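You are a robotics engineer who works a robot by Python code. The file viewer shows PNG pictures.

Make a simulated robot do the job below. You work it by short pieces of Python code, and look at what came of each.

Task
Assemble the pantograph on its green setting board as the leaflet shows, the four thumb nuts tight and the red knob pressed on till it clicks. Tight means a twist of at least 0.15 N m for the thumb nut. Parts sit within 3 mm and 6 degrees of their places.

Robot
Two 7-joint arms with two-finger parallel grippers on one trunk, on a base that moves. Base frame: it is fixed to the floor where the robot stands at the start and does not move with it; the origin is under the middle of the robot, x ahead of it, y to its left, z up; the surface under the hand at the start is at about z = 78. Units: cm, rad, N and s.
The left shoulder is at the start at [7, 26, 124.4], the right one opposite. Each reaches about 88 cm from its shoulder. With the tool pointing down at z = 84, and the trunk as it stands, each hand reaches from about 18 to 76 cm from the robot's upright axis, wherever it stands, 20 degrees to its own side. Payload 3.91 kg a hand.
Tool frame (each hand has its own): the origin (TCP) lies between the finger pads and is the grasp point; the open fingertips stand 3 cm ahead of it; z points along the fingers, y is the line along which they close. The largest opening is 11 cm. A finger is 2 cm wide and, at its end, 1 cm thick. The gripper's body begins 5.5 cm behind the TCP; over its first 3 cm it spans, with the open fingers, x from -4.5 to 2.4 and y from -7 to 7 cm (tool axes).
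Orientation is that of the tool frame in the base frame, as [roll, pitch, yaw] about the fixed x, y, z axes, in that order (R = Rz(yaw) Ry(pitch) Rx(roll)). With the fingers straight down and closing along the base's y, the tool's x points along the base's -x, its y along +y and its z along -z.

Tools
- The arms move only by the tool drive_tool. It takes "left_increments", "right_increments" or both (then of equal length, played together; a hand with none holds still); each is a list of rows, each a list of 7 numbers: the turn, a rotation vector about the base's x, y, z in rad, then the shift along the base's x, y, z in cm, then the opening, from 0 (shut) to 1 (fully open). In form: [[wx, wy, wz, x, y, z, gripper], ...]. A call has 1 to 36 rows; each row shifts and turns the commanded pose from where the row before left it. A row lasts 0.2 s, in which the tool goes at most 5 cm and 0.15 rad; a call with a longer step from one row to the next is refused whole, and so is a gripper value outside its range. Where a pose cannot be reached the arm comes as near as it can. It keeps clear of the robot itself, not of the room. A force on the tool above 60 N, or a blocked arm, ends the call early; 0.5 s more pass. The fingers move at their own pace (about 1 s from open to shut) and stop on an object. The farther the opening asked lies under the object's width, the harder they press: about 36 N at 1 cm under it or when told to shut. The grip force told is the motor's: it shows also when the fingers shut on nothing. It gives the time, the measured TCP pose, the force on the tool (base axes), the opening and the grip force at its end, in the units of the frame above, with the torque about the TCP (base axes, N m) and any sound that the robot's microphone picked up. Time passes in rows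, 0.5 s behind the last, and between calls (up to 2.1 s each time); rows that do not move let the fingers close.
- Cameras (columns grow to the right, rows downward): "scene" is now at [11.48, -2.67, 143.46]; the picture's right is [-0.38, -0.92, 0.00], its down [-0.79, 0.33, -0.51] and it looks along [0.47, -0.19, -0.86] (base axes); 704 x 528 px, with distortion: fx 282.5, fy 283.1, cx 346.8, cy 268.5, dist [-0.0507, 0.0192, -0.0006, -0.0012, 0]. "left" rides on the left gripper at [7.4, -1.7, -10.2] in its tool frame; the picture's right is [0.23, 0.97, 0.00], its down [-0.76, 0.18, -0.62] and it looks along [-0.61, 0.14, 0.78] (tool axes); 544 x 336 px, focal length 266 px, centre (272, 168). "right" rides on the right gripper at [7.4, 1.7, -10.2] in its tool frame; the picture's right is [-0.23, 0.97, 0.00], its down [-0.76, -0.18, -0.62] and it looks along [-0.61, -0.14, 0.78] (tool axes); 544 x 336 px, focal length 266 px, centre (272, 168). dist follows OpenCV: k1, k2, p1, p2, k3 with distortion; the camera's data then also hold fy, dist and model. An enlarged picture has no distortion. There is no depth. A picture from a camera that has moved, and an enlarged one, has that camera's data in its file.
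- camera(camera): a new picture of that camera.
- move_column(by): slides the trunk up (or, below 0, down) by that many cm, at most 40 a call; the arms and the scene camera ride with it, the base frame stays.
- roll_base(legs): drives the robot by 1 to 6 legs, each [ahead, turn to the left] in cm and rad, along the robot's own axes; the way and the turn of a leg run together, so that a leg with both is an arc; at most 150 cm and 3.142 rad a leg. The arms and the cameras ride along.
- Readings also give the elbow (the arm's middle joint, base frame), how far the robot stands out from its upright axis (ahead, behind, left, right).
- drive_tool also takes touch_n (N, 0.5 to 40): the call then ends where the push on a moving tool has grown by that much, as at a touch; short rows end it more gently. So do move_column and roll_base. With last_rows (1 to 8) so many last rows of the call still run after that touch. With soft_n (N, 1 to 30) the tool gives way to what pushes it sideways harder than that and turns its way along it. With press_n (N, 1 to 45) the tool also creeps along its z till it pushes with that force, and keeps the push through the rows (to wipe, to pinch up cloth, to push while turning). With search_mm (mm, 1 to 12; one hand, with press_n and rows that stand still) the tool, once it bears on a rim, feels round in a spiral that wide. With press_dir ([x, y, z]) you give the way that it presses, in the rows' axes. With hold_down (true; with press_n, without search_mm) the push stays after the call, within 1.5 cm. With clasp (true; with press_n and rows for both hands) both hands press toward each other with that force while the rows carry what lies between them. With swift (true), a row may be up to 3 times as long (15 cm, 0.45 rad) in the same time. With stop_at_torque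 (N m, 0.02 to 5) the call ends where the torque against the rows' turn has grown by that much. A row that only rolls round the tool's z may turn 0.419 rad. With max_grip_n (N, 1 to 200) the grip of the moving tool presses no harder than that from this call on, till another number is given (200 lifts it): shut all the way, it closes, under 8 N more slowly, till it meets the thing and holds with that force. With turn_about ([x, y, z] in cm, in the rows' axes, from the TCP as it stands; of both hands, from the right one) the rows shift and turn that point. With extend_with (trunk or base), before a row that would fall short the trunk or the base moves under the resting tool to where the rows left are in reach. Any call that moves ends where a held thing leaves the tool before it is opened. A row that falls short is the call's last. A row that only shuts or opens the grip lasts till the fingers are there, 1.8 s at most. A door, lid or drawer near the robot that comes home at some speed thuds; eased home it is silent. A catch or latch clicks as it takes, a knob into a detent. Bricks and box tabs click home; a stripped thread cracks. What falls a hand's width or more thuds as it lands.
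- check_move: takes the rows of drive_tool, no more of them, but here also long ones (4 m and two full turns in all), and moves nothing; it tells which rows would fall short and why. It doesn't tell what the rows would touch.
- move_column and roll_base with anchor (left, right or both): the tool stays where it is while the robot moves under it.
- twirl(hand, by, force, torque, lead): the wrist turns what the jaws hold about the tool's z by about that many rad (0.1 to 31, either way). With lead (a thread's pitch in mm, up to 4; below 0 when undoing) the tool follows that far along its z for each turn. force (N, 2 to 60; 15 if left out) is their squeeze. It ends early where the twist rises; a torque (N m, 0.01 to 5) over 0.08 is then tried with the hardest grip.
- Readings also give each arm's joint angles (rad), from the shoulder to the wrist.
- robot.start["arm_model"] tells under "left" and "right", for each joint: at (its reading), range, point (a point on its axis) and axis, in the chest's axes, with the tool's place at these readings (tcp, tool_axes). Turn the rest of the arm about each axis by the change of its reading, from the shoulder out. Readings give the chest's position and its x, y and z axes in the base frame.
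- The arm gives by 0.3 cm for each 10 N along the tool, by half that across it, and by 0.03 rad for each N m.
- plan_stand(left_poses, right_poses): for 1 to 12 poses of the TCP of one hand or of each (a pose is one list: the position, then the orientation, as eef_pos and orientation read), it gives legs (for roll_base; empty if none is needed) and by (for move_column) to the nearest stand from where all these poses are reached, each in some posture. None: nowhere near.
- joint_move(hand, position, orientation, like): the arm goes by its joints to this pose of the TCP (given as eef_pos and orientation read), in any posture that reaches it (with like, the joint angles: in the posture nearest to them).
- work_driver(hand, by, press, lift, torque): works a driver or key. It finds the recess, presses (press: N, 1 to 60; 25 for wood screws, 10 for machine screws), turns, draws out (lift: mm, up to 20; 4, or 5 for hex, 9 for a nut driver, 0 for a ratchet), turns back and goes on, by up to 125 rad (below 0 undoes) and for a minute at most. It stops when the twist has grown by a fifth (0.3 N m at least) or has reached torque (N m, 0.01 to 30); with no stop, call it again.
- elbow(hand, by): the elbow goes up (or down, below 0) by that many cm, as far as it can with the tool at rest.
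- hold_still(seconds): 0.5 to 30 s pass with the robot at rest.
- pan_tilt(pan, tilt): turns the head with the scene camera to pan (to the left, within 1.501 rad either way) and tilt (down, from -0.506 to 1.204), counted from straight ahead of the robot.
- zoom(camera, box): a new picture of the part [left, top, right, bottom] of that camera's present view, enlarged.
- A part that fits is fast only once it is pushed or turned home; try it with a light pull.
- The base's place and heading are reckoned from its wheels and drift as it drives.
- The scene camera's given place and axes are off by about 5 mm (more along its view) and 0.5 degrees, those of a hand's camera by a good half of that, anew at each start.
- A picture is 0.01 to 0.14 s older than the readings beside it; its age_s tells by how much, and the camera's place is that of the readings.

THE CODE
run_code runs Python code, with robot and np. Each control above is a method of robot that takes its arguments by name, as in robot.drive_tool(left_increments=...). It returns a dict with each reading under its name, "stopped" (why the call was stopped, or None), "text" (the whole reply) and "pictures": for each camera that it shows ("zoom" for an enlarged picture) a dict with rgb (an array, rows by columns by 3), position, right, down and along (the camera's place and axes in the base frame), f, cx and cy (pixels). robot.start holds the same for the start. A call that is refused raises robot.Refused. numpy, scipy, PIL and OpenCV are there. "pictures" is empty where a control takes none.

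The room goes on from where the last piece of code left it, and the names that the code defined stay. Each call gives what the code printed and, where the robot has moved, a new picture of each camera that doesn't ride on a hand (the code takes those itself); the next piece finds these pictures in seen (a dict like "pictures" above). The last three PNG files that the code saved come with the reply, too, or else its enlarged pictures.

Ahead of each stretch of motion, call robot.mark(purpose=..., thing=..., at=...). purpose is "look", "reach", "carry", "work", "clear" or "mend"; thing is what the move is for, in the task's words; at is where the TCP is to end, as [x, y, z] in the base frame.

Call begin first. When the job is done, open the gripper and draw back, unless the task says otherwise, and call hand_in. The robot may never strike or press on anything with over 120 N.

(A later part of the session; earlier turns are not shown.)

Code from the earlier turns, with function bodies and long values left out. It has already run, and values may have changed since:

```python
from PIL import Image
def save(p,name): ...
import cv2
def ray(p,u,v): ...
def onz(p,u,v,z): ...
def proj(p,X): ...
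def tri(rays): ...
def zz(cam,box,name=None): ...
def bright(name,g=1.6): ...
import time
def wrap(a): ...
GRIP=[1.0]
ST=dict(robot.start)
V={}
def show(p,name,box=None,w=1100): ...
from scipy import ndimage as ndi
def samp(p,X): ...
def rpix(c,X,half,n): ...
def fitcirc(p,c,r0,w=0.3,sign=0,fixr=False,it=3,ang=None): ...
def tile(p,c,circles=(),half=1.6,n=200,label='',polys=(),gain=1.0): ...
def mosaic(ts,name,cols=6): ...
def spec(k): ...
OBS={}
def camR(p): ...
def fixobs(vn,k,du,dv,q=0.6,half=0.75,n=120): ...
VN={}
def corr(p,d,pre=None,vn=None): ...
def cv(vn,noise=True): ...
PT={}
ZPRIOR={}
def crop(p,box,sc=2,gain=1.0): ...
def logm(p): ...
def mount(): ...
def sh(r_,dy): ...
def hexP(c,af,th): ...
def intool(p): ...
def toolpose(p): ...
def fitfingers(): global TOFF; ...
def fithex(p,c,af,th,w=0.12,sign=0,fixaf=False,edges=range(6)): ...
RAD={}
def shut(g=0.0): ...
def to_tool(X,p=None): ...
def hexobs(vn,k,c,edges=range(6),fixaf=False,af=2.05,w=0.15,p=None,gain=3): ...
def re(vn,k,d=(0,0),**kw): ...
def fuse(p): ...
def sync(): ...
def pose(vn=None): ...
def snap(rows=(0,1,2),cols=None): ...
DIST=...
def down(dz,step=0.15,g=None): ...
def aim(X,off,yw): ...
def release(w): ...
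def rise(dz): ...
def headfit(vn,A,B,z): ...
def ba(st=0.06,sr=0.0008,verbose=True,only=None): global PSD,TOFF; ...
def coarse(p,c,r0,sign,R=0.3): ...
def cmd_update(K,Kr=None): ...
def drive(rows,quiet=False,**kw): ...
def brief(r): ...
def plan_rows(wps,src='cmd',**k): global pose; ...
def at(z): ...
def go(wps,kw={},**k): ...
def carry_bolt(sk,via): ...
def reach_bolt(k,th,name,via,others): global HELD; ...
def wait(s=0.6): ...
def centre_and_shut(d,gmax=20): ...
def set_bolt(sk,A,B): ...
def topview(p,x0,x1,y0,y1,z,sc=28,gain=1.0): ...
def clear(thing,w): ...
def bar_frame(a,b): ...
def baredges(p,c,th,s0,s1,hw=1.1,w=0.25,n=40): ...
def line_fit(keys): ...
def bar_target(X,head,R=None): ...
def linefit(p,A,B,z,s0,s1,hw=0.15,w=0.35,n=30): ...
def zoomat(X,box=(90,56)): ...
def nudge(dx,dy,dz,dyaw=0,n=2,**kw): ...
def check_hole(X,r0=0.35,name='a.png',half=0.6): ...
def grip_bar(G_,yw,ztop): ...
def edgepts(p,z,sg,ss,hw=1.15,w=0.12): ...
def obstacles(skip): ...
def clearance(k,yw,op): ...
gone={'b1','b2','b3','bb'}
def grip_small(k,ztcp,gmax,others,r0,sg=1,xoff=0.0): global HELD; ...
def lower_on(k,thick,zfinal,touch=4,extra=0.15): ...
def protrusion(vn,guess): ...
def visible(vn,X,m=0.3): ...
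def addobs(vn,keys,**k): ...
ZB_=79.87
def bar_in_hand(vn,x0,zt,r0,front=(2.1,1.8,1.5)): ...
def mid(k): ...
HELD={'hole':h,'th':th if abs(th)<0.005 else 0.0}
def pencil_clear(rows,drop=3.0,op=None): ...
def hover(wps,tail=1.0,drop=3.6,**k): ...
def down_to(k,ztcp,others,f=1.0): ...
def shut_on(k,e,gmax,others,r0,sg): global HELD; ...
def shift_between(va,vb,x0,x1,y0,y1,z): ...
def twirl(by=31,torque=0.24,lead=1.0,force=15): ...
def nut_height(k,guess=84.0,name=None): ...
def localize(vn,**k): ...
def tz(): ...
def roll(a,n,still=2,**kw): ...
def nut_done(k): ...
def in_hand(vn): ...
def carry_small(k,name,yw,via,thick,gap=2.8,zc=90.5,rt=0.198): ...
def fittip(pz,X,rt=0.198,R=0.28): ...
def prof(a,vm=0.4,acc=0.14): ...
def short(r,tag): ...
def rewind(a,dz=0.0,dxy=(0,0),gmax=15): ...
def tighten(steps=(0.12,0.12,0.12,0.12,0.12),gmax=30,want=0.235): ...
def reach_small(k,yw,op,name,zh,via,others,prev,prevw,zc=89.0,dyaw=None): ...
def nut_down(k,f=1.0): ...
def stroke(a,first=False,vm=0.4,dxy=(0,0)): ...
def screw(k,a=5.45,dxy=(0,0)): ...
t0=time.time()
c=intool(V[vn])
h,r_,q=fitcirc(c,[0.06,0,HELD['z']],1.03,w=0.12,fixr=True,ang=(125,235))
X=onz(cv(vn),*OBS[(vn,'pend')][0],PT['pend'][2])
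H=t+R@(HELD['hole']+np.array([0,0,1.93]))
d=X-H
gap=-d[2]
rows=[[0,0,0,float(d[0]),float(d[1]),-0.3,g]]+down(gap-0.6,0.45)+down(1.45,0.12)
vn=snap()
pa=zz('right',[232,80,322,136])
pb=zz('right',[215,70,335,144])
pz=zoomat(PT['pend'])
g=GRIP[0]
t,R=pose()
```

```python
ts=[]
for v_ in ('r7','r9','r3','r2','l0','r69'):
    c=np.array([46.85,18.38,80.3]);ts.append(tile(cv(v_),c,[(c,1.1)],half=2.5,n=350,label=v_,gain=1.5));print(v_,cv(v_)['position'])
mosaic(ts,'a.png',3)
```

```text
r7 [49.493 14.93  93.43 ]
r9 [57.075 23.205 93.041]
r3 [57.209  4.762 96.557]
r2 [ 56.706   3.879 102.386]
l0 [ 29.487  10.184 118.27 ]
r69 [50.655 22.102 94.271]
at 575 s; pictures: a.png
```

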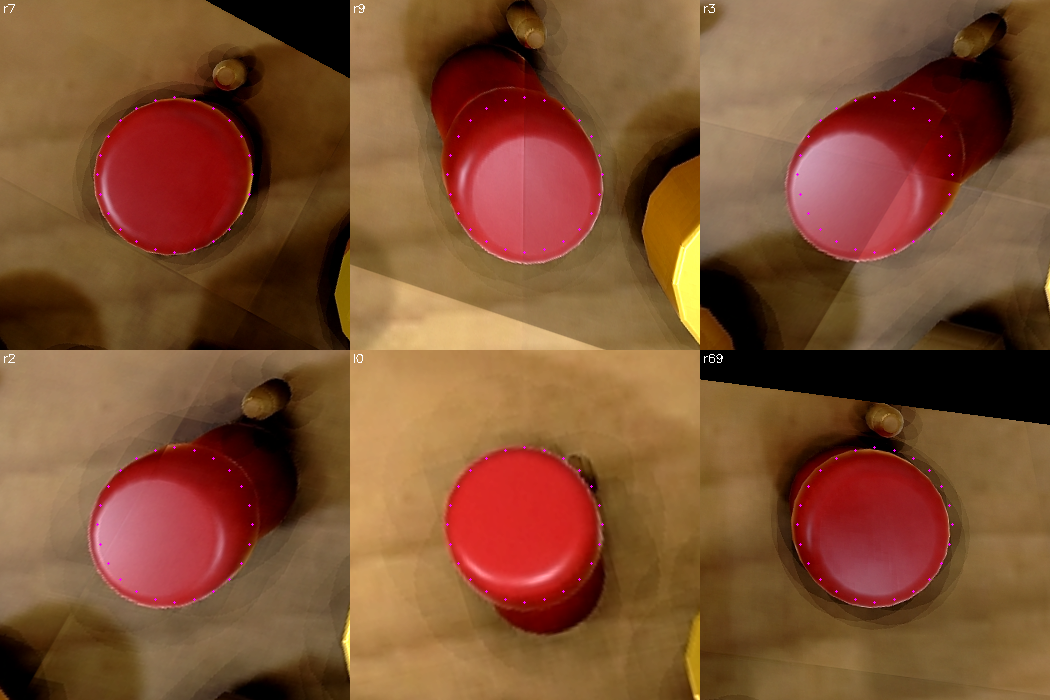

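```python
def frontarc(p,c,r=1.09,span=65,w=0.12):
    az=np.degrees(np.arctan2(p['position'][1]-c[1],p['position'][0]-c[0]));return fitcirc(p,c,r,w=w,fixr=True,ang=(az-span,az+span))
rs=[];ts=[]
for v_ in ('r7','r9','r3','r2','l0','r69'):
    p=cv(v_);c2,r2,q=frontarc(p,np.array([46.82,18.40,80.1]));rs.append(ray(p,*proj(p,c2)[0]));print(v_,c2,q);ts.append(tile(p,c2,[(c2,1.09)],half=1.5,n=180,label=v_,gain=1.5))
print(tri(rs));print(tri(rs[:5]));mosaic(ts,'a.png',6)
```

```text
r7 [46.837 18.397 80.1  ] 1.0
r9 [46.873 18.432 80.1  ] 0.6875
r3 [46.858 18.312 80.1  ] 0.4166666666666667
r2 [46.854 18.373 80.1  ] 0.625
l0 [46.795 18.401 80.1  ] 0.7916666666666666
r69 [46.807 18.45  80.1  ] 1.0
(array([46.811, 18.413, 80.021]), [np.float64(0.011032165958212735), np.float64(0.009659646960669274), np.float64(0.03056085296953602), np.float64(0.013444177107776642), np.float64(0.01761250613132079), np.float64(0.03084574021154109)])
(array([46.819, 18.407, 80.028]), [np.float64(0.009105594027145272), np.float64(0.002546711727919677), np.float64(0.031353752177942944), np.float64(0.012352574945522794), np.float64(0.011308519146665585)])
at 575 s; pictures: a.png
```

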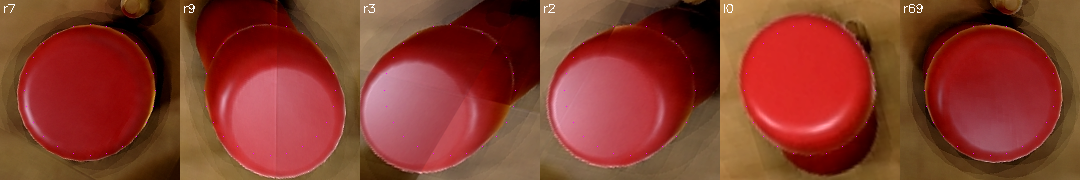

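```python
PT['red']=np.array([46.815,18.41,80.025]);b=PT['red'];yw=0.3
clear('black bush',3.3)
robot.mark(purpose='reach',thing='red knob',at=[b[0],b[1],82.6])
hover([at(90),(52,-36,90.3,-0.6),(57,-2,90.3,-0.1),(b[0],b[1],89.3,yw),(b[0],b[1],84.4,yw)],blend=[(3,6),12,12,(6,2.5)],g=3.6/11,grange=(0.3,0.7),tail=0.75)
vn=snap();show(V[vn],'a.png',(0,0,2176,1008),w=800)
def red_obs(vn):
    p=cv(vn);c2,r2,q=frontarc(p,PT['red'],w=0.25);c2,r2,q=frontarc(p,c2,w=0.08);OBS[(vn,'red')]=(proj(p,c2)[0],0.85);print('red',c2-PT['red'],q)
    tt=tile(p,c2,[(c2,1.09)],half=1.5,n=240,gain=1.5);localize(vn);t,R=pose();e=R.T@(PT['red']-t);print('in tool',e,t);return e,tt
e,tt=red_obs(vn);mosaic([tt],'b.png',1);ZPRIOR['red']=(80.025,0.02)
```

```text
t 581.6 pos [47.055 18.302 84.313] yaw 0.3011 tilt [0.001 0.   ] F [0.0, 0.5, 0.7] T [-0.04, 0.0, 0.0] open 3.61 gf 0.0 elb [ 53.  -2. 120.] stopped None
   meas-cmd [ 0.24  -0.108 -0.087] [1.4 0.3 1.1]
red [ 0.124 -0.06   0.   ] 0.9583333333333334
loc r77 [-0.078  0.049  0.039] [ 0.1  0.1 -0. ] res {'red': 1.7}
in tool [-0.137 -0.098  4.327] [46.977 18.351 84.352]
at 582 s; pictures: scene, a.png, b.png
```

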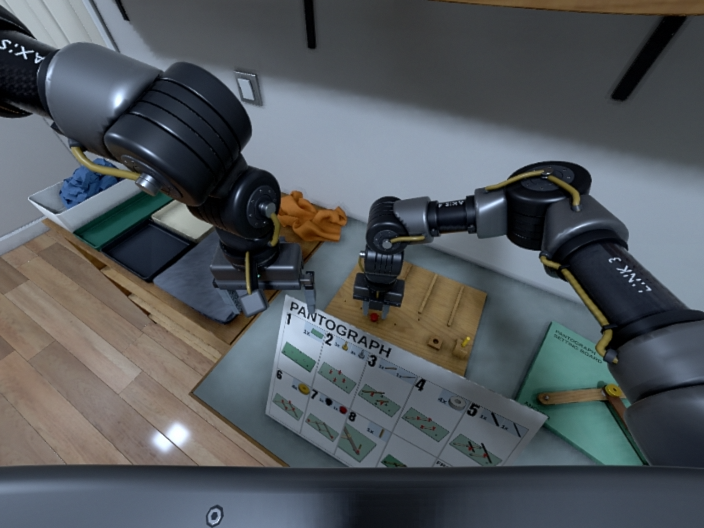

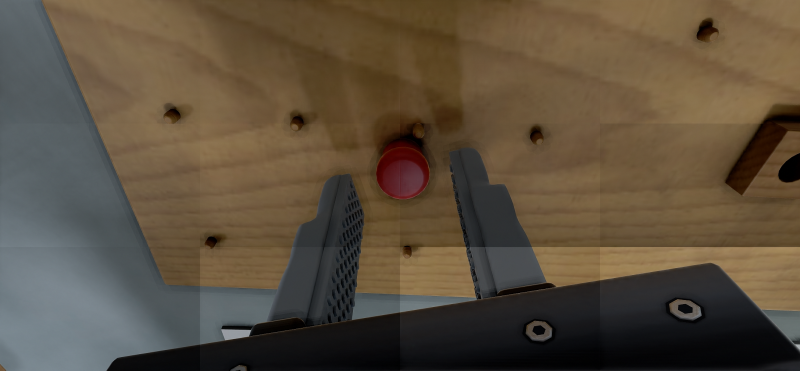

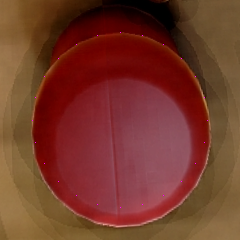

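```python
t,R=pose();d=PT['red']-t
r=drive([[0,0,0,float(0.8*d[0]),float(0.8*d[1]),-0.25,GRIP[0]]]+down(t[2]-0.25-82.62,0.3),touch_n=5,quiet=True);assert not r['stopped']
vn=snap();e,tt=red_obs(vn);z1=e[2]
r=drive(shut(),max_grip_n=30);gone.add('red');z2=pose()[0][2]-PT['red'][2];zt=(z1+z2+(82.62-80.025))/3;print('rim z in tool',z1,z2,zt)
def red_hand(vn,zt):
    c=intool(V[vn]);h,r_,q=fitcirc(c,[0,0,zt],1.09,w=0.25,fixr=True,ang=(-50,50));h,r_,q=fitcirc(c,h,1.09,w=0.07,fixr=True,ang=(-50,50));print('held',h,q)
    return h,tile(c,h,[(h,1.09)],half=1.6,n=300,gain=1.5)
vn=snap();h,t1=red_hand(vn,zt);HELD={'hole':h,'z':zt}
X=PT['anchor'];yw=0.45;xy=aim(X,h,yw);zh=X[2]+2.6+zt+1.245
robot.mark(purpose='carry',thing='red knob',at=[*xy,85.2])
hover([at(90),(57.5,-2,90.2,0.38),(*xy,90.1,yw),(*xy,zh,yw)],blend=[(3.5,6),10,(6,0.6)],tail=0.75,drop=3.9)
vn=snap();show(V[vn],'a.png',(0,0,2176,1008),w=900);h,t2=red_hand(vn,zt)
pz=zoomat(X);c2,r2,q=fittip(pz,X,0.189);print('tip',c2-X,q);OBS[(vn,'anchor')]=(proj(cv(vn),c2)[0],0.85)
addobs(vn,['N_j1','N_brass'],half=0.8,n=300,extra=[t2,tile(pz,c2,[(c2,r2)],half=0.6,n=300,gain=1.5)]);localize(vn)
```

```text
red [-0.07   0.015  0.   ] 1.0
loc r78 [ 0.045 -0.014 -0.026] [-0. -0.  0.] res {'red': 0.7}
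in tool [-0.069 -0.029  2.632] [46.89  18.404 82.657]
t 584.4 pos [46.843 18.468 82.49 ] yaw 0.3000 tilt [-0.  0.] F [-0.9, -0.4, 1.2] T [0.01, 0.03, 0.01] open 2.01 gf 28.5 elb [ 52.  -2. 118.] stopped None
   meas-cmd [ 0.073  0.041 -0.166] [-0.6 -0.  -0.4]
rim z in tool 2.6319085360507337 2.464561696200022 2.5638234107502513
held [-0.023 -0.013  2.564] 1.0
t 588.9 pos [ 46.021 -23.143  88.657] yaw 0.4536 tilt [-0.001 -0.   ] F [0.5, 0.6, 0.1] T [0.01, 0.02, 0.03] open 2.01 gf 28.5 elb [ 47. -45. 123.] stopped None
   meas-cmd [ 0.011 -0.059 -0.029] [-0.8 -0.5  3.6]
held [-0.019 -0.014  2.564] 0.9583333333333334
tip [ 0.021 -0.104  0.   ] 0.8055555555555556
N_j1 [-0.017 -0.026] 0.335 0.99  | 
loc r80 [0.013 0.062 0.037] [ 0.  -0.1  0.1] res {'anchor': 3.0, 'N_j1': 0.3}
at 589 s; pictures: scene, a.png, b.png
```

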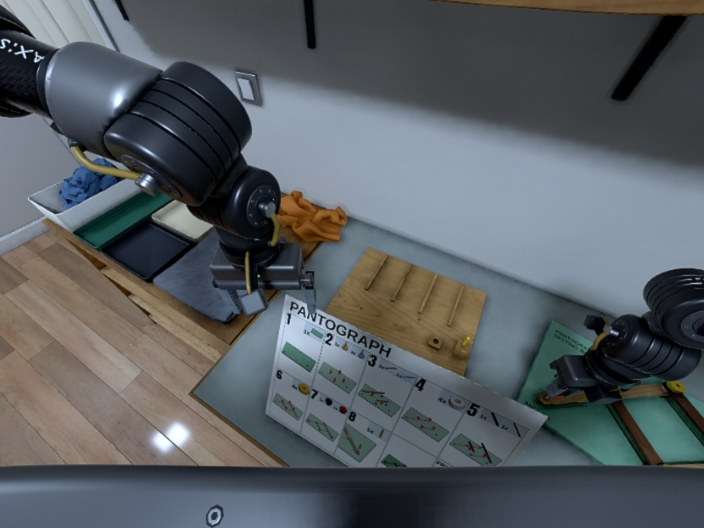

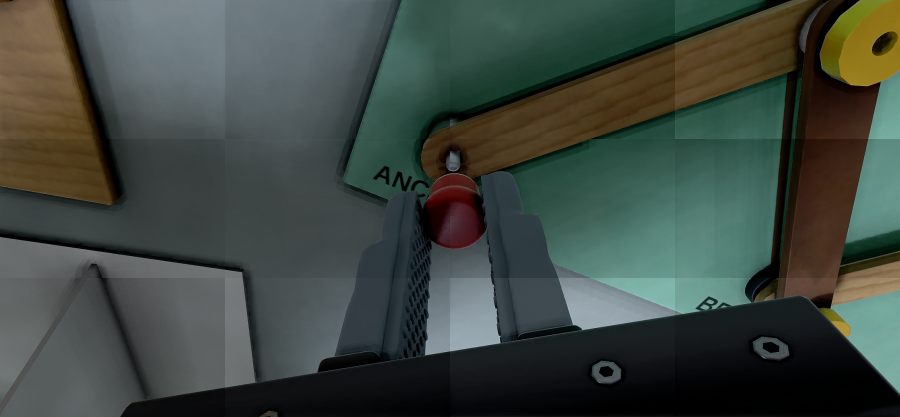

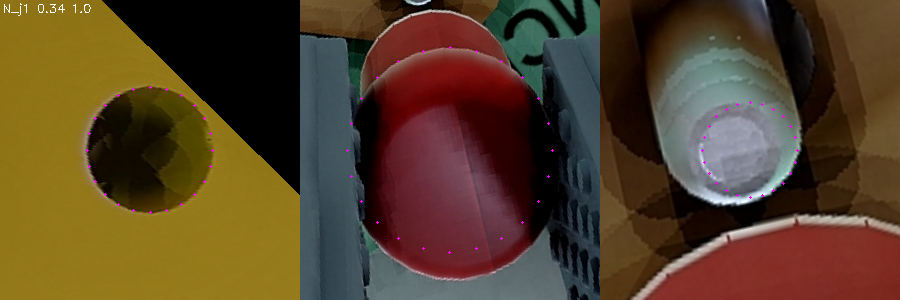

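```python
VN.pop(vn,None);OBS[(vn,'anchor')]=(proj(cv(vn),c2+np.array([0.004,0.06,0]))[0],0.85);localize(vn)
HELD['hole']=np.array([-0.015,-0.008,zt])
X=onz(cv(vn),*OBS[(vn,'anchor')][0],PT['anchor'][2]);t,R=pose();H=t+R@(HELD['hole']+np.array([0,0,1.245]));d=X-H;gap=-d[2];print('correction',d)
g=GRIP[0];rows=[[0,0,0,float(d[0]),float(d[1]),-0.3,g]]+down(gap-0.6,0.45)+down(1.35,0.11)
r=drive(rows,touch_n=4);print('knob bottom',pose()[0][2]-zt-1.245,'pin tip',X[2])
```

```text
loc r80 [0.009 0.039 0.021] [0.1 0.  0.3] res {'anchor': 1.5, 'N_j1': 0.4}
correction [-0.007  0.017 -2.592]
t 593.3 pos [ 45.902 -23.118  85.174] yaw 0.4543 tilt [-0.003  0.001] F [-1.1, -3.3, -2.7] T [0.02, 0.07, 0.0] open 2.01 gf 28.2 elb [ 47. -44. 122.] stopped stopped in row 19 (right hand): the force on the tool changed by as much as was asked; the commanded pose now lies on the row's line, as far along as the tool got
   >> heard: snap
   meas-cmd [-0.103 -0.037  0.138] [-2.7  1.   3.8]
knob bottom 81.36549604795378 pin tip 82.27690955002755
at 593 s; pictures: scene
```

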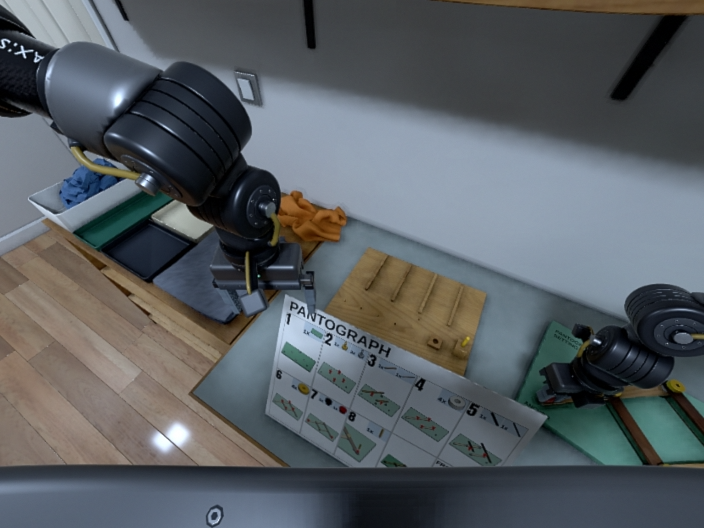

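```python
robot.mark(purpose='work',thing='red knob',at=[*PT['anchor'][:2],85.1])
g=GRIP[0]
r=drive([[0,0,0,-0.015,-0.04,-0.12,g]]+down(0.3,0.1)+shut(g)*2)
Fz=r['right_contact_force'][2];up=min(0.03*(Fz+3.5),0.6)
r=drive(down(-up,0.1)+shut(g)*3)
vn=snap();red_hand(vn,zt);zz('scene',[515,375,595,430],'a.png');bright('a.png',1.6)
```

```text
t 594.6 pos [ 45.92  -23.121  85.184] yaw 0.4542 tilt [-0.005 -0.004] F [0.6, -5.1, 10.2] T [-0.04, -0.02, -0.01] open 2.01 gf 28.1 elb [ 47. -44. 122.] stopped None
   meas-cmd [ 0.034 -0.012  0.349] [-3.2 -4.6  1.7]
t 596.3 pos [ 45.959 -23.138  85.262] yaw 0.4539 tilt [-0.001 -0.   ] F [-1.9, -0.2, -2.6] T [-0.02, 0.05, 0.05] open 2.01 gf 27.9 elb [ 47. -44. 122.] stopped None
   meas-cmd [ 0.064 -0.045  0.005] [ 1.1 -0.2  1.2]
held [-0.017 -0.014  2.564] 1.0
at 596 s; pictures: scene, a.png
```

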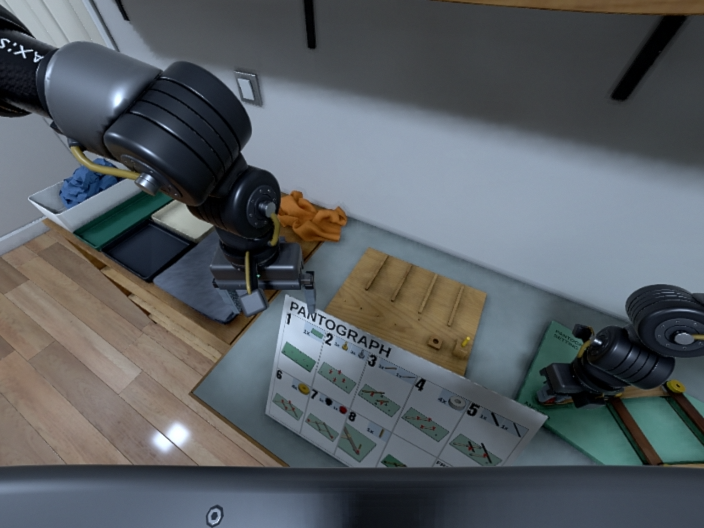

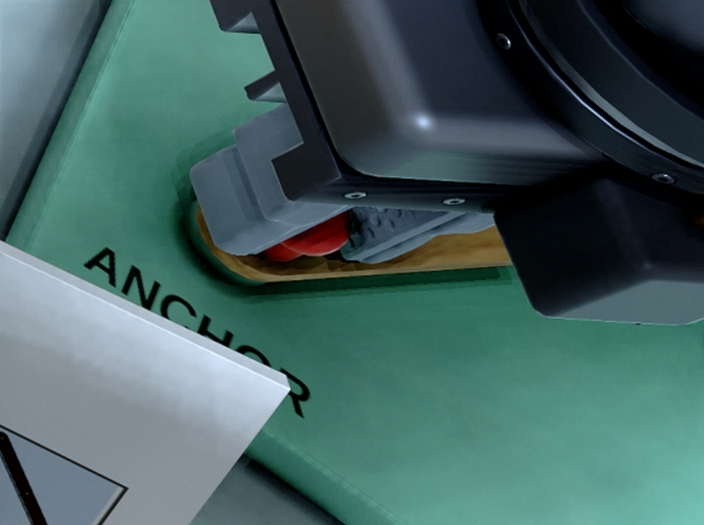

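```python
def cyl_planes(p,top,z0,z1,rad=0.39):
    """lateral offset of a near-vertical cylinder's axis at several heights, seen from view p"""
    u=(p['position']-top)*np.array([1,1,0]);u/=np.linalg.norm(u);w=np.array([-u[1],u[0],0]);out=[]
    for z in np.linspace(z0,z1,8):
        ss=np.linspace(-0.8,0.8,161);X=np.r_[top[:2],z]+ss[:,None]*w;I=samp(p,np.stack([X+np.array([0,0,dz]) for dz in (-0.06,0,0.06)])).mean(0)
        Gd=np.linalg.norm(ndi.gaussian_filter1d(I,1.5,axis=0,order=1),axis=1);a=ss[25:60][Gd[25:60].argmax()];b=ss[101:136][Gd[101:136].argmax()];out.append((z,(a+b)/2,b-a))
    return w,np.array(out)
for v_ in ('r21','r22','r3','r2','r50','r51'):
    w,o=cyl_planes(cv(v_),PT['pen'],82.7,85.6);print(v_,w[:2],o[:,1],o[:,2].round(2))
mosaic([tile(cv(v_),np.r_[PT['pen'][:2],81.8],[(PT['pen'],0.39),(PT['pen'],0.5)],half=2.0,n=300,label=v_,gain=1.5) for v_ in ('r21','r3','r50')],'a.png',3);print(PT['pen'])
```

```text
r21 [0.642 0.767] [ 0.015 -0.01  -0.01  -0.01  -0.005 -0.01  -0.01  -0.01 ] [0.77 0.72 0.72 0.72 0.73 0.72 0.72 0.72]
r22 [0.622 0.783] [ 0.005 -0.    -0.     0.005  0.005  0.01   0.01   0.01 ] [0.73 0.72 0.74 0.73 0.73 0.74 0.74 0.74]
r3 [-0.714  0.7  ] [ 0.01   0.015  0.02   0.02   0.005  0.02   0.005 -0.   ] [0.74 0.73 0.72 0.72 0.75 0.72 0.75 0.74]
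r2 [-0.697  0.717] [-0.01   0.01   0.02   0.02   0.02   0.005  0.005  0.005] [0.78 0.74 0.72 0.72 0.72 0.75 0.75 0.75]
r50 [-0.996  0.091] [0.01  0.01  0.01  0.025 0.015 0.01  0.01  0.01 ] [0.74 0.74 0.74 0.71 0.71 0.72 0.72 0.72]
r51 [-0.993  0.116] [0.015 0.01  0.025 0.015 0.02  0.02  0.025 0.02 ] [0.73 0.74 0.71 0.73 0.72 0.72 0.71 0.72]
[48.765 -3.845 86.248]
at 596 s; pictures: a.png
```

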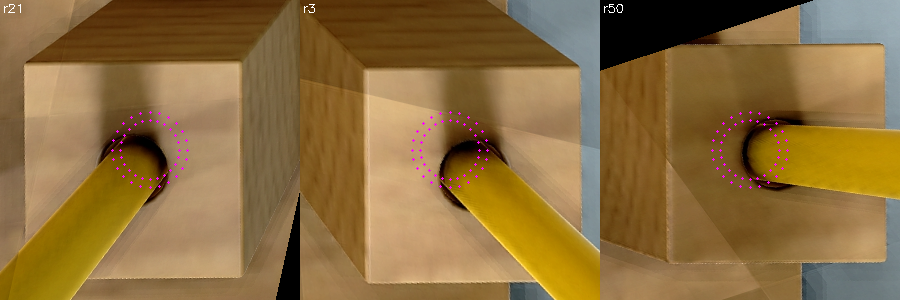

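```python
clear('red knob',3.3);b=PT['pen'];yw=-0.3;RAD['pen']=(0.368,0)
robot.mark(purpose='reach',thing='pencil',at=[b[0],b[1],86.5])
wps=[at(90),(48,-12,91.6,-0.05),(b[0],b[1],91.6,yw),(b[0],b[1],90.0,yw)]
print(pencil_clear(plan_rows(wps,blend=[(2.5,4),4,(3,0.6)]),3.0));gone.add('pen')
hover(wps,blend=[(2.5,4),4,(3,0.5)],g=2.2/11,grange=(0.3,0.8),tail=0.5,vmax=3.5)
vn=snap();show(V[vn],'a.png',(0,0,2176,1008),w=800);addobs(vn,['pen'],n=200);localize(vn)
t,R=pose();print(R.T@(PT['pen']-t))
zz('scene',[515,375,595,430],'c.png');bright('c.png',1.6)
```

```text
0.7517746340343421
t 600.3 pos [48.802 -3.727 89.927] yaw -0.3021 tilt [0.003 0.003] F [0.5, -0.2, 0.9] T [0.01, 0.01, 0.03] open 2.22 gf 0.1 elb [ 57. -25. 125.] stopped None
   meas-cmd [ 0.038  0.118 -0.073] [ 2.6  2.5 -2.1]
pen [-0.011  0.001] 0.333 0.72  | 
loc r82 [ 0.007  0.    -0.003] [ 0. -0.  0.] res {'pen': 0.1}
[0.005 0.133 3.675]
at 600 s; pictures: scene, a.png, b.png, c.png
```

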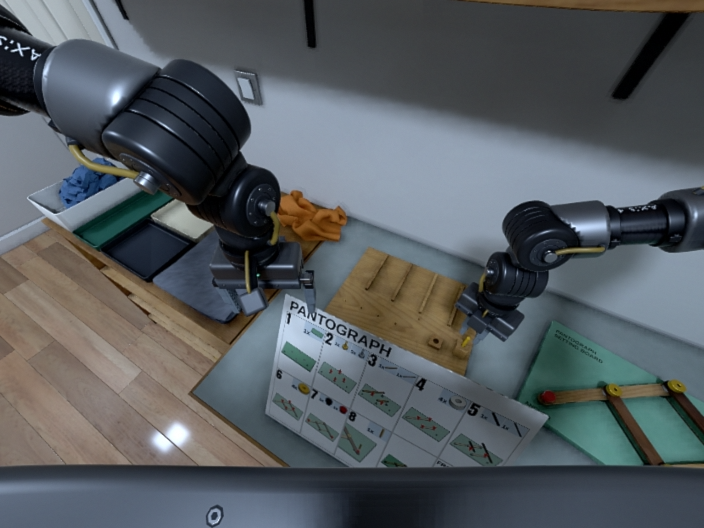

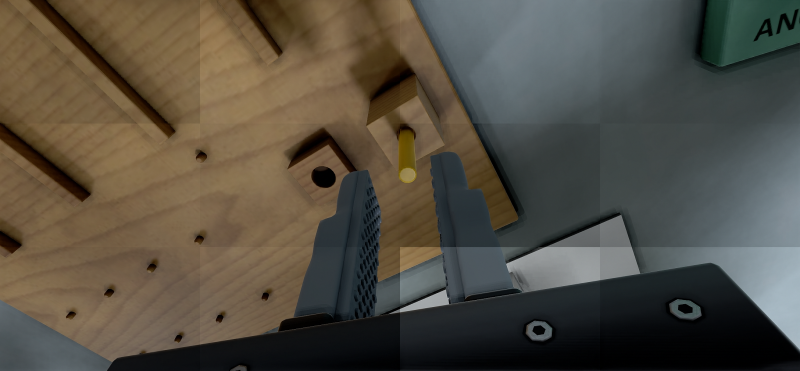

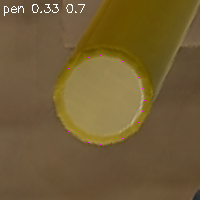

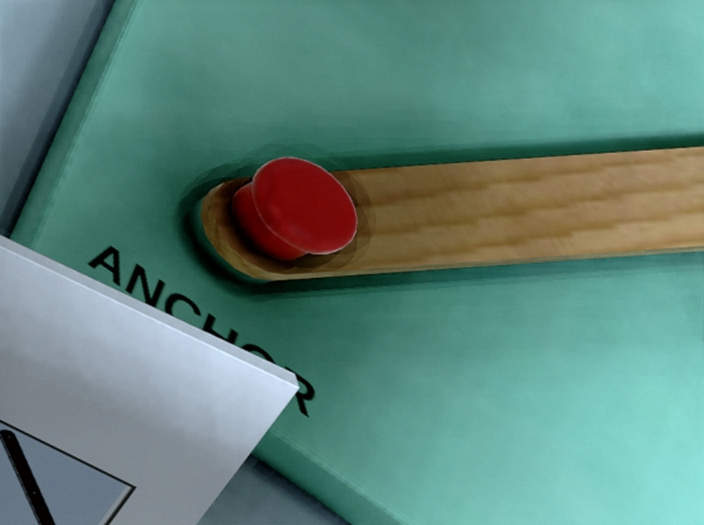

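```python
t,R=pose();d=PT['pen']-t
r=drive([[0,0,0,float(0.8*d[0]),float(0.8*d[1]),-0.3,GRIP[0]]]+down(t[2]-0.3-86.5-0.6,0.6)+down(0.6,0.3),touch_n=5,quiet=True);assert not r['stopped']
vn=snap();RAD['pen']=(0.365,0);addobs(vn,['pen'],n=200);localize(vn)
t,R=pose();e=R.T@(PT['pen']-t);print(e,t)
dd=R@np.array([0,e[1],0]) if abs(e[1])>0.05 else np.zeros(3)
r=drive([[0,0,0,*map(float,dd),GRIP[0]*0.9]]+shut(),max_grip_n=15)
vn=snap();zt=0.5*(e[2]+pose()[0][2]-PT['pen'][2]);c=intool(V[vn])
mosaic([tile(c,np.array([e[0],0,zt]),[(np.array([e[0],0,zt]),0.365)],half=1.0,n=300,gain=1.5),tile(c,np.array([e[0],0,zt+3.95]),[(np.array([e[0],0,zt+3.95]),0.365)],half=1.0,n=300,gain=1.5)],'a.png',2)
HELD={'hole':np.array([e[0],0,zt]),'z':zt};print(HELD)
```

```text
pen [-0.051 -0.075] 0.363 0.86  | 
loc r83 [ 0.043  0.067 -0.003] [ 0. -0. -0.] res {'pen': 0.9}
[-0.066 -0.084  0.239] [48.803 -3.946 86.487]
t 604.3 pos [48.804 -3.812 86.651] yaw -0.3021 tilt [0.003 0.003] F [0.6, 0.4, 0.8] T [-0.04, 0.01, 0.0] open 0.68 gf 18.9 elb [ 56. -24. 122.] stopped None
   meas-cmd [0.035 0.043 0.109] [ 2.   2.2 -1.4]
{'hole': array([-0.066,  0.   ,  0.321]), 'z': np.float64(0.3208304040579719)}
at 604 s; pictures: scene, b.png, a.png
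```

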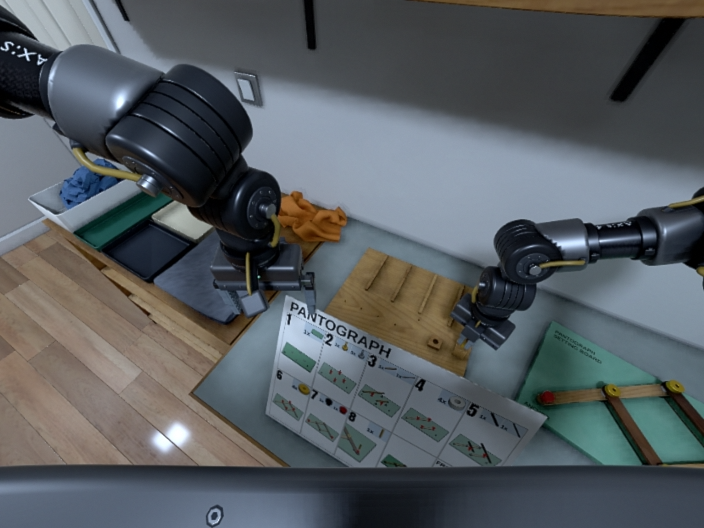

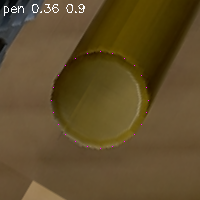

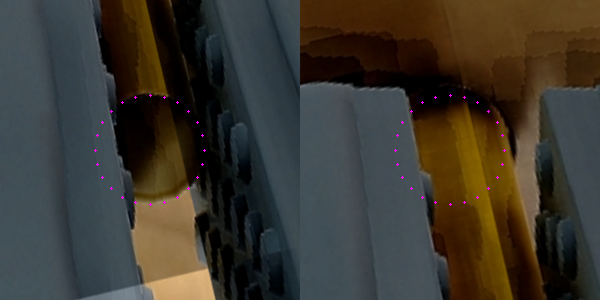

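```python
robot.mark(purpose='carry',thing='pencil',at=[*PT['pend'][:2],87.6])
r=go([at(93.0)],vmax=1.6,ramp=8)
vn=snap();show(V[vn],'a.png',(900,200,1300,650),w=500);bright('a.png',1.4)
ZP=zz('scene',[445,305,505,365],'b.png');bright('b.png',1.4)
```

```text
t 606.0 pos [48.709 -3.662 93.017] yaw -0.3030 tilt [-0.003 -0.003] F [0.3, -0.5, 0.1] T [0.01, 0.02, 0.0] open 0.67 gf 18.2 elb [ 56. -24. 127.] stopped None
   meas-cmd [-0.069  0.183  0.017] [-2.7 -2.9 -2.1]
at 606 s; pictures: scene, a.png, b.png
```

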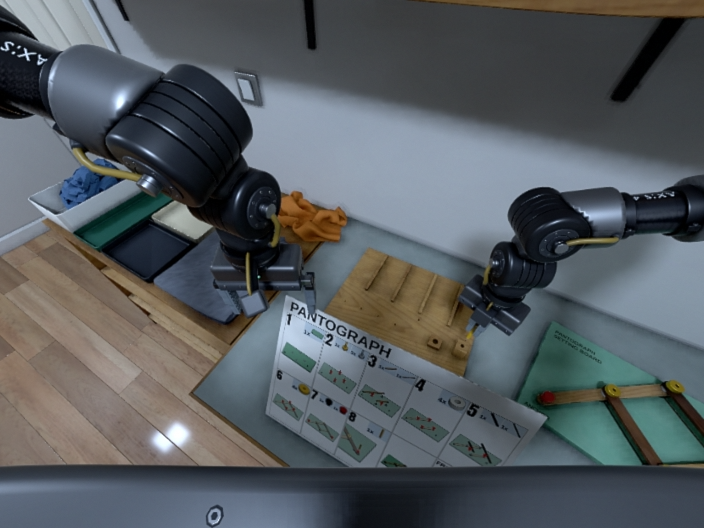

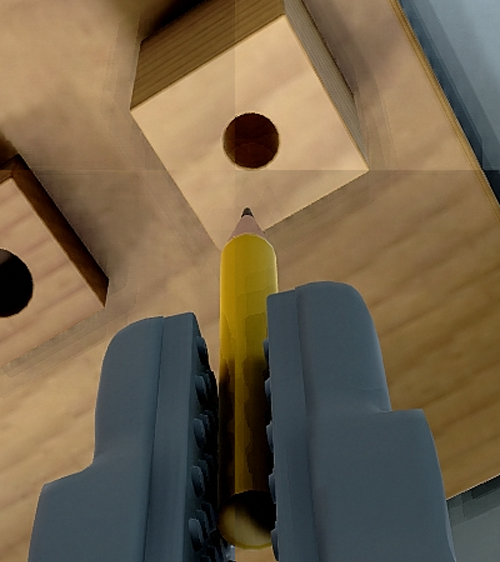

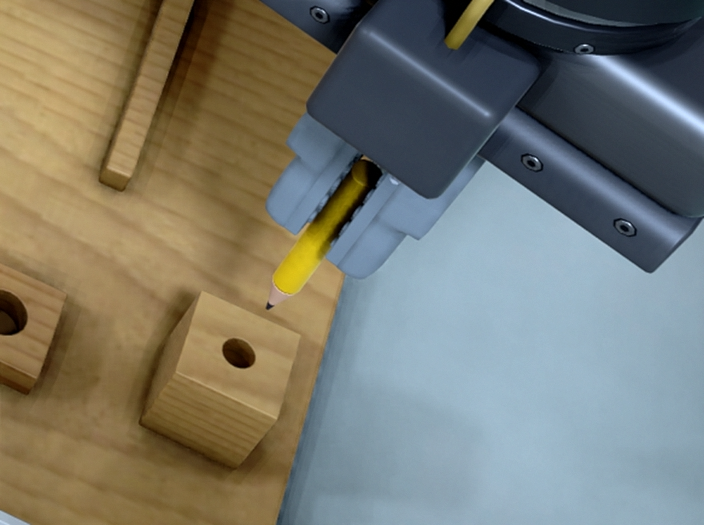

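```python
p=cv(vn);t,R=pose();Hh=onz(p,1100.8,312.8,82.3);print('block hole',Hh)
o,d=ray(ZP,239,353);off=Hh-(o+d*((Hh-o)@d));print('scene offset',off)
o,d=ray(ZP,267,309);X,e=tri([(o+off,d),ray(p,1097.6,366.4)]);tip=R.T@(X-t);print('tip in tool',tip,e)
c=intool(V[vn]);o,d=ray(c,1097.6,366.4);print('if upright',o+d*(HELD['hole'][0]-o[0])/d[0])
o,d=ray(c,900+249*0.8,200+234*0.8);print('shoulder front',o+d*(HELD['hole'][0]+0.365-o[0])/d[0])
PT['B']=np.r_[PT['pend'][:2],PT['pend'][2]+0.93]
yw=-0.9;xy=aim(PT['B'],tip,yw);zh=PT['B'][2]+tip[2]+1.3;print(zh)
hover([(53.5,-30,93.0,-0.6),(*xy,zh+0.9,yw),(*xy,zh,yw)],blend=[12,(5,0.3)],tail=0.5)
vn=snap();show(V[vn],'a.png',(0,0,2176,1008),w=900)
pz=zoomat(PT['B']);mosaic([tile(pz,PT['B'],[(PT['B'],1.03),(PT['B'],0.45)],half=1.5,n=450,gain=2.2)],'b.png',1)
addobs(vn,['N_j3','N_brass'],name=None)
```

```text
block hole [48.597 -3.735 82.3  ]
scene offset [ 0.115 -0.078  0.082]
tip in tool [-0.128 -0.01   8.126] [np.float64(0.000552183434301396), np.float64(0.0005521834343012495)]
if upright [-0.066  0.002  7.975]
shoulder front [0.299 0.093 6.23 ]
93.09836944576617
t 611.4 pos [ 37.859 -62.047  93.16 ] yaw -0.8998 tilt [-0.004  0.003] F [0.8, 0.4, -0.6] T [0.0, 0.0, 0.01] open 0.67 gf 18.4 elb [ 18. -57. 131.] stopped None
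   meas-cmd [-0.036  0.228  0.062] [-4.3  3.   0.2]
N_j3 [-0.05   0.187] 0.337 0.94  | N_brass [-0.083  0.162] 0.334 0.92  |
at 611 s; pictures: scene, a.png, b.png
```

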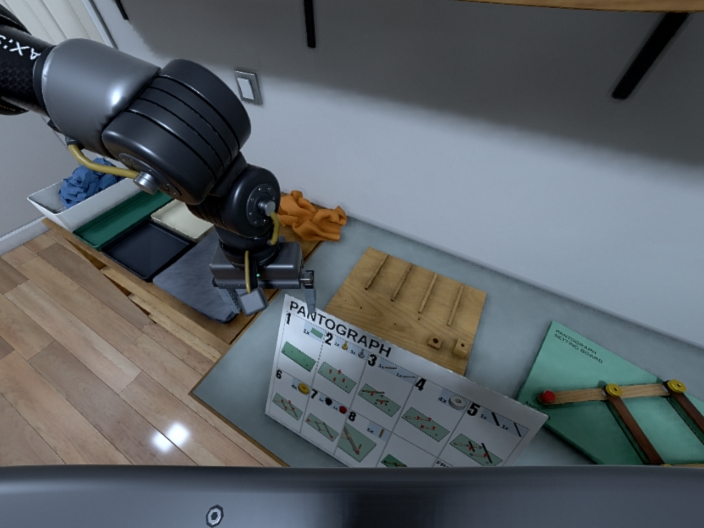

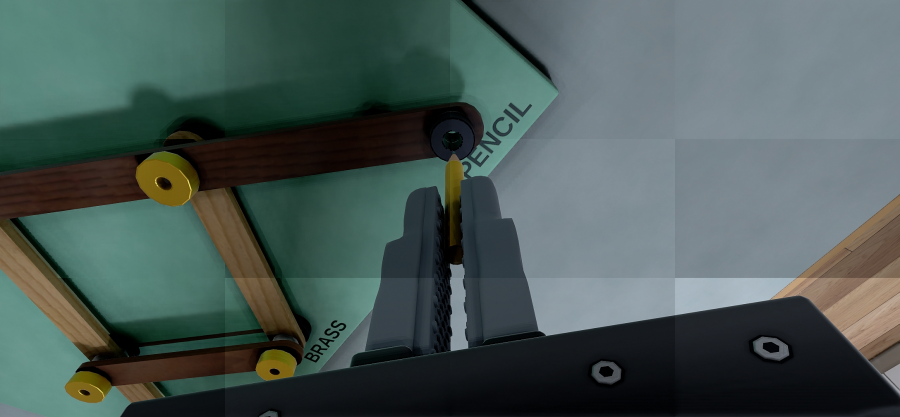

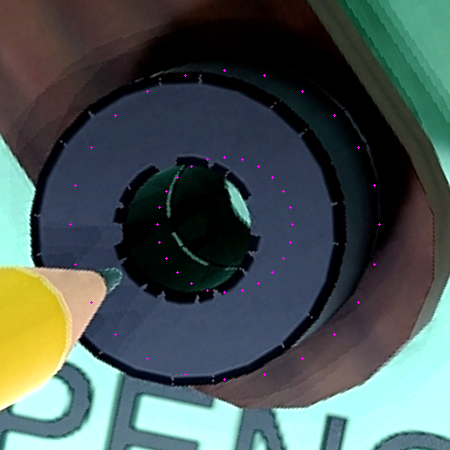

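```python
PT['B'][2]=83.72;p0=cv(vn);c2,r2,q=fitcirc(pz,onz(pz,*proj(pz,np.r_[PT['B'][:2],PT['pend'][2]+0.93]+np.array([-0.027,0.247,0]))[0],83.72),0.97,w=0.06,sign=-1);uvB=proj(p0,c2)[0];print(r2,q)
localize(vn);X=onz(cv(vn),*uvB,83.72);print('bush top',X,PT['pend'])
c=intool(V[vn]);o,d=ray(c,1097.6,616);print('top if upright',o+d*(-0.066-o[0])/d[0])
tip=np.array([-0.06,-0.003,7.96]);t,R=pose();H=t+R@np.array([-0.06,-0.003,6.5]);d=X-H;gap=(t+R@tip)[2]-X[2];print('correction',d,gap)
g=GRIP[0];rows=[[0,0,0,float(d[0]),float(d[1]),-0.25,g]]+down(gap-0.25+0.6,0.35)+down(1.6,0.16)+down(1.3,0.26)+down(0.7,0.12)
r=drive(rows,touch_n=3);print('point at',pose()[0][2]-7.96)
vn=snap();show(V[vn],'a.png',(800,100,1400,700),w=500);bright('a.png',1.6)
```

```text
0.9776452445119701 0.7777777777777778
loc r86 [ 0.064 -0.088 -0.047] [-0.3 -0.  -0.5] res {'N_j3': 2.3, 'N_brass': 0.4}
bush top [ 37.869 -62.034  83.72 ] [ 37.823 -62.168  82.742]
top if upright [-0.066 -0.083  0.374]
correction [ 0.     0.082 -2.893] 1.433331528101931
t 617.7 pos [ 37.878 -62.146  87.677] yaw -0.9002 tilt [-0.003  0.004] F [0.2, 0.7, -0.2] T [0.01, -0.04, -0.01] open 0.67 gf 18.3 elb [ 19. -57. 127.] stopped stopped in row 28 (right hand): the force on the tool changed by as much as was asked; the commanded pose now lies on the row's line, as far along as the tool got
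   meas-cmd [-0.009 -0.01   0.197] [-2.   3.6 -0.2]
point at 79.71738612555788
at 618 s; pictures: scene, a.png
```

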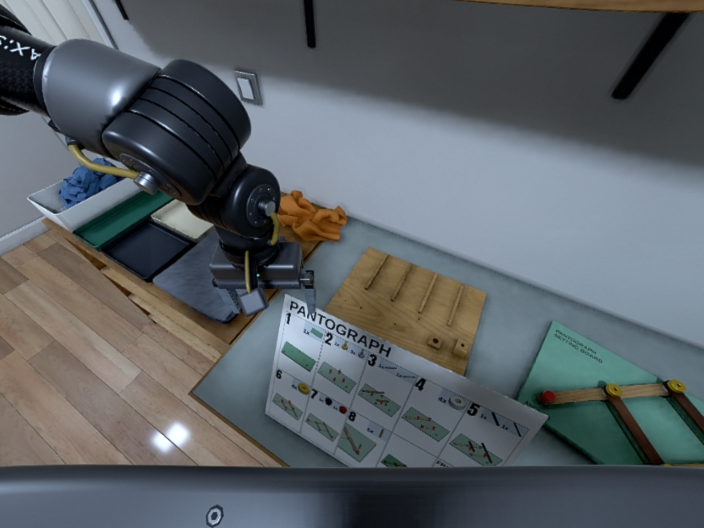

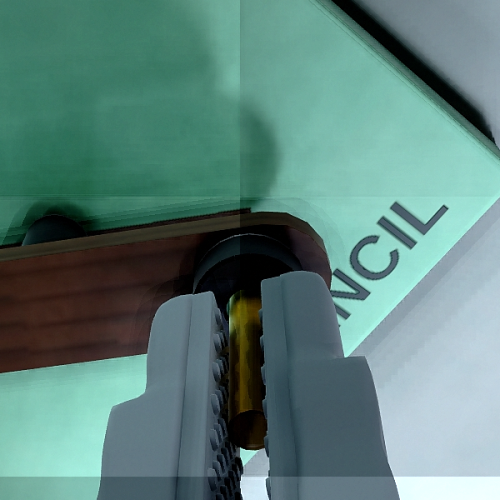

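```python
robot.mark(purpose='clear',thing='pencil',at=[49,-52,100])
release(2.6)
r=go([at(94.5),(49,-52,100,-0.9)],blend=[(2.5,4)],g=1.0,grange=(0.45,0.95),vmax=3.5)
vn=snap();show(V[vn],'a.png',(0,0,2176,1008),w=1100);bright('a.png',1.25)
addobs(vn,['N_j1','N_top','N_j3','N_brass'],name=None);localize(vn)
pz=zoomat(np.r_[PT['pend'][:2],83.5],(135,84));save(pz,'b.png');bright('b.png',1.4)
zz('scene',[500,310,704,470],'c.png');bright('c.png',1.3)
```

```text
t 621.1 pos [ 48.985 -52.08   99.937] yaw -0.9010 tilt [-0.005 -0.001] F [-0.7, -0.1, -0.8] T [-0.01, -0.02, 0.03] open 11.0 gf 0.0 elb [ 26. -55. 134.] stopped None
   meas-cmd [-0.015 -0.08  -0.063] [-4.6 -0.8 -1. ]
N_top [-0.033  0.02 ] 0.336 1.0  | N_j3 [-0.053  0.005] 0.336 0.96  | N_brass [-0.058 -0.014] 0.344 0.54  | 
loc r88 [ 0.038 -0.005 -0.014] [-0.  -0.1 -0.1] res {'N_top': 0.3, 'N_j3': 0.5, 'N_brass': 0.9}
at 621 s; pictures: scene, a.png, b.png, c.png
```

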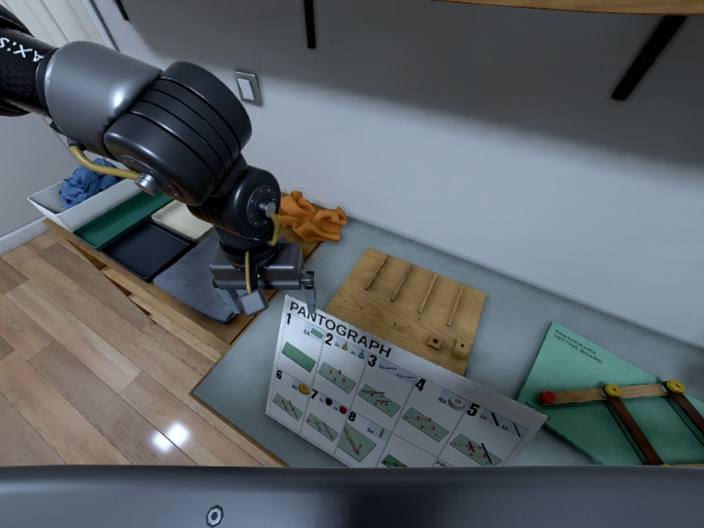

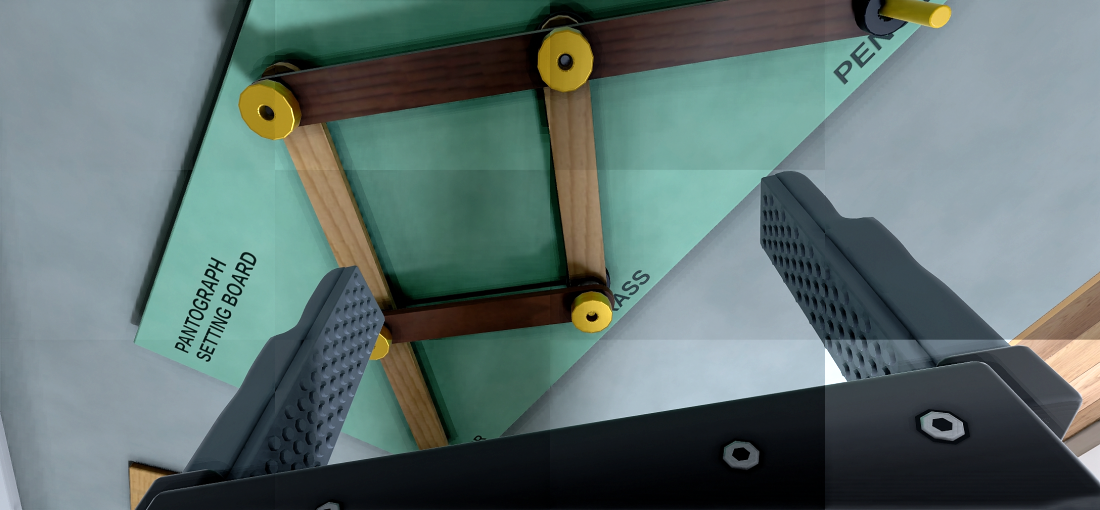

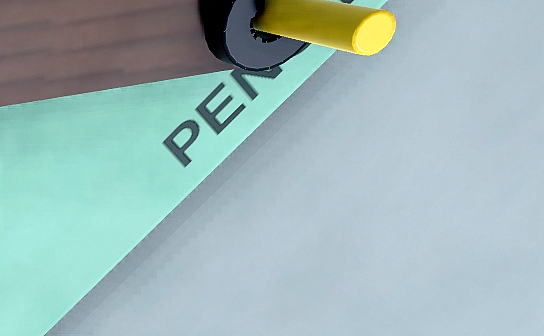

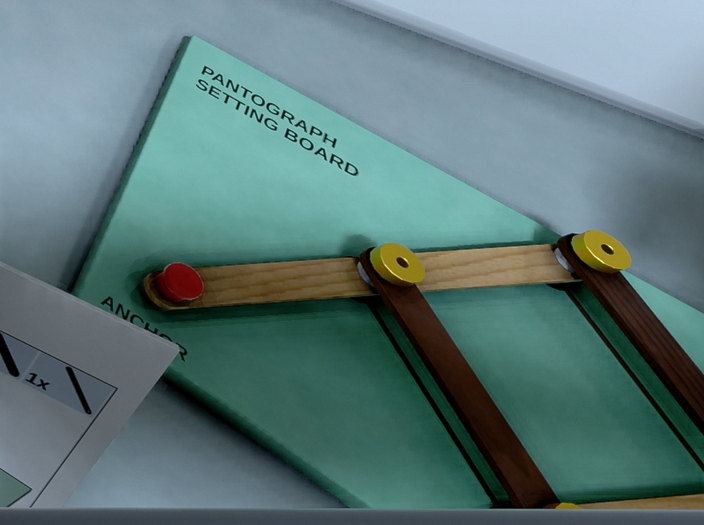

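```python
p=cv(vn)
def onaxis(p,uv,xy):
    o,d=ray(p,*uv);s=((xy-o[:2])@d[:2])/(d[:2]@d[:2]);P=o+s*d;return round(float(P[2]),2),round(float(np.linalg.norm(P[:2]-xy)),2)
print('pencil top (z, side miss)',onaxis(pz,(374,32),PT['pend'][:2]),'expected',79.87+7.5)
c2,r2,q=fitcirc(pz,np.r_[PT['pend'][:2],83.68],1.02,w=0.15,fixr=True,ang=(90,200));print('bush',c2,q)
for k in ('top','j3','brass'):print(k,onaxis(p,OBS[(vn,'N_'+k)][0],PT['s_'+k][:2]))
print(linefit(p,PT['s_j1'],PT['s_brass'],ZB_,3,11),ST['right_opening'],ST['left_opening'])
mosaic([tile(pz,np.r_[PT['pend'][:2],83.68],[(PT['pend'],1.02),(PT['pend'],0.4)],half=1.8,n=360,gain=1.6)],'a.png',1)
```

```text
pencil top (z, side miss) (87.05, 0.14) expected 87.37
bush [ 37.868 -62.154  83.68 ] 0.3333333333333333
top (84.05, 0.0)
j3 (83.99, 0.01)
brass (84.04, 0.01)
[0.027 0.042 0.002 0.397 0.833] 11.0 11.01
at 621 s; pictures: a.png
```

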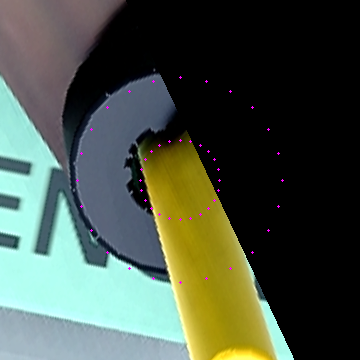

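Request:
hand_in()

```text
Handed in.
```

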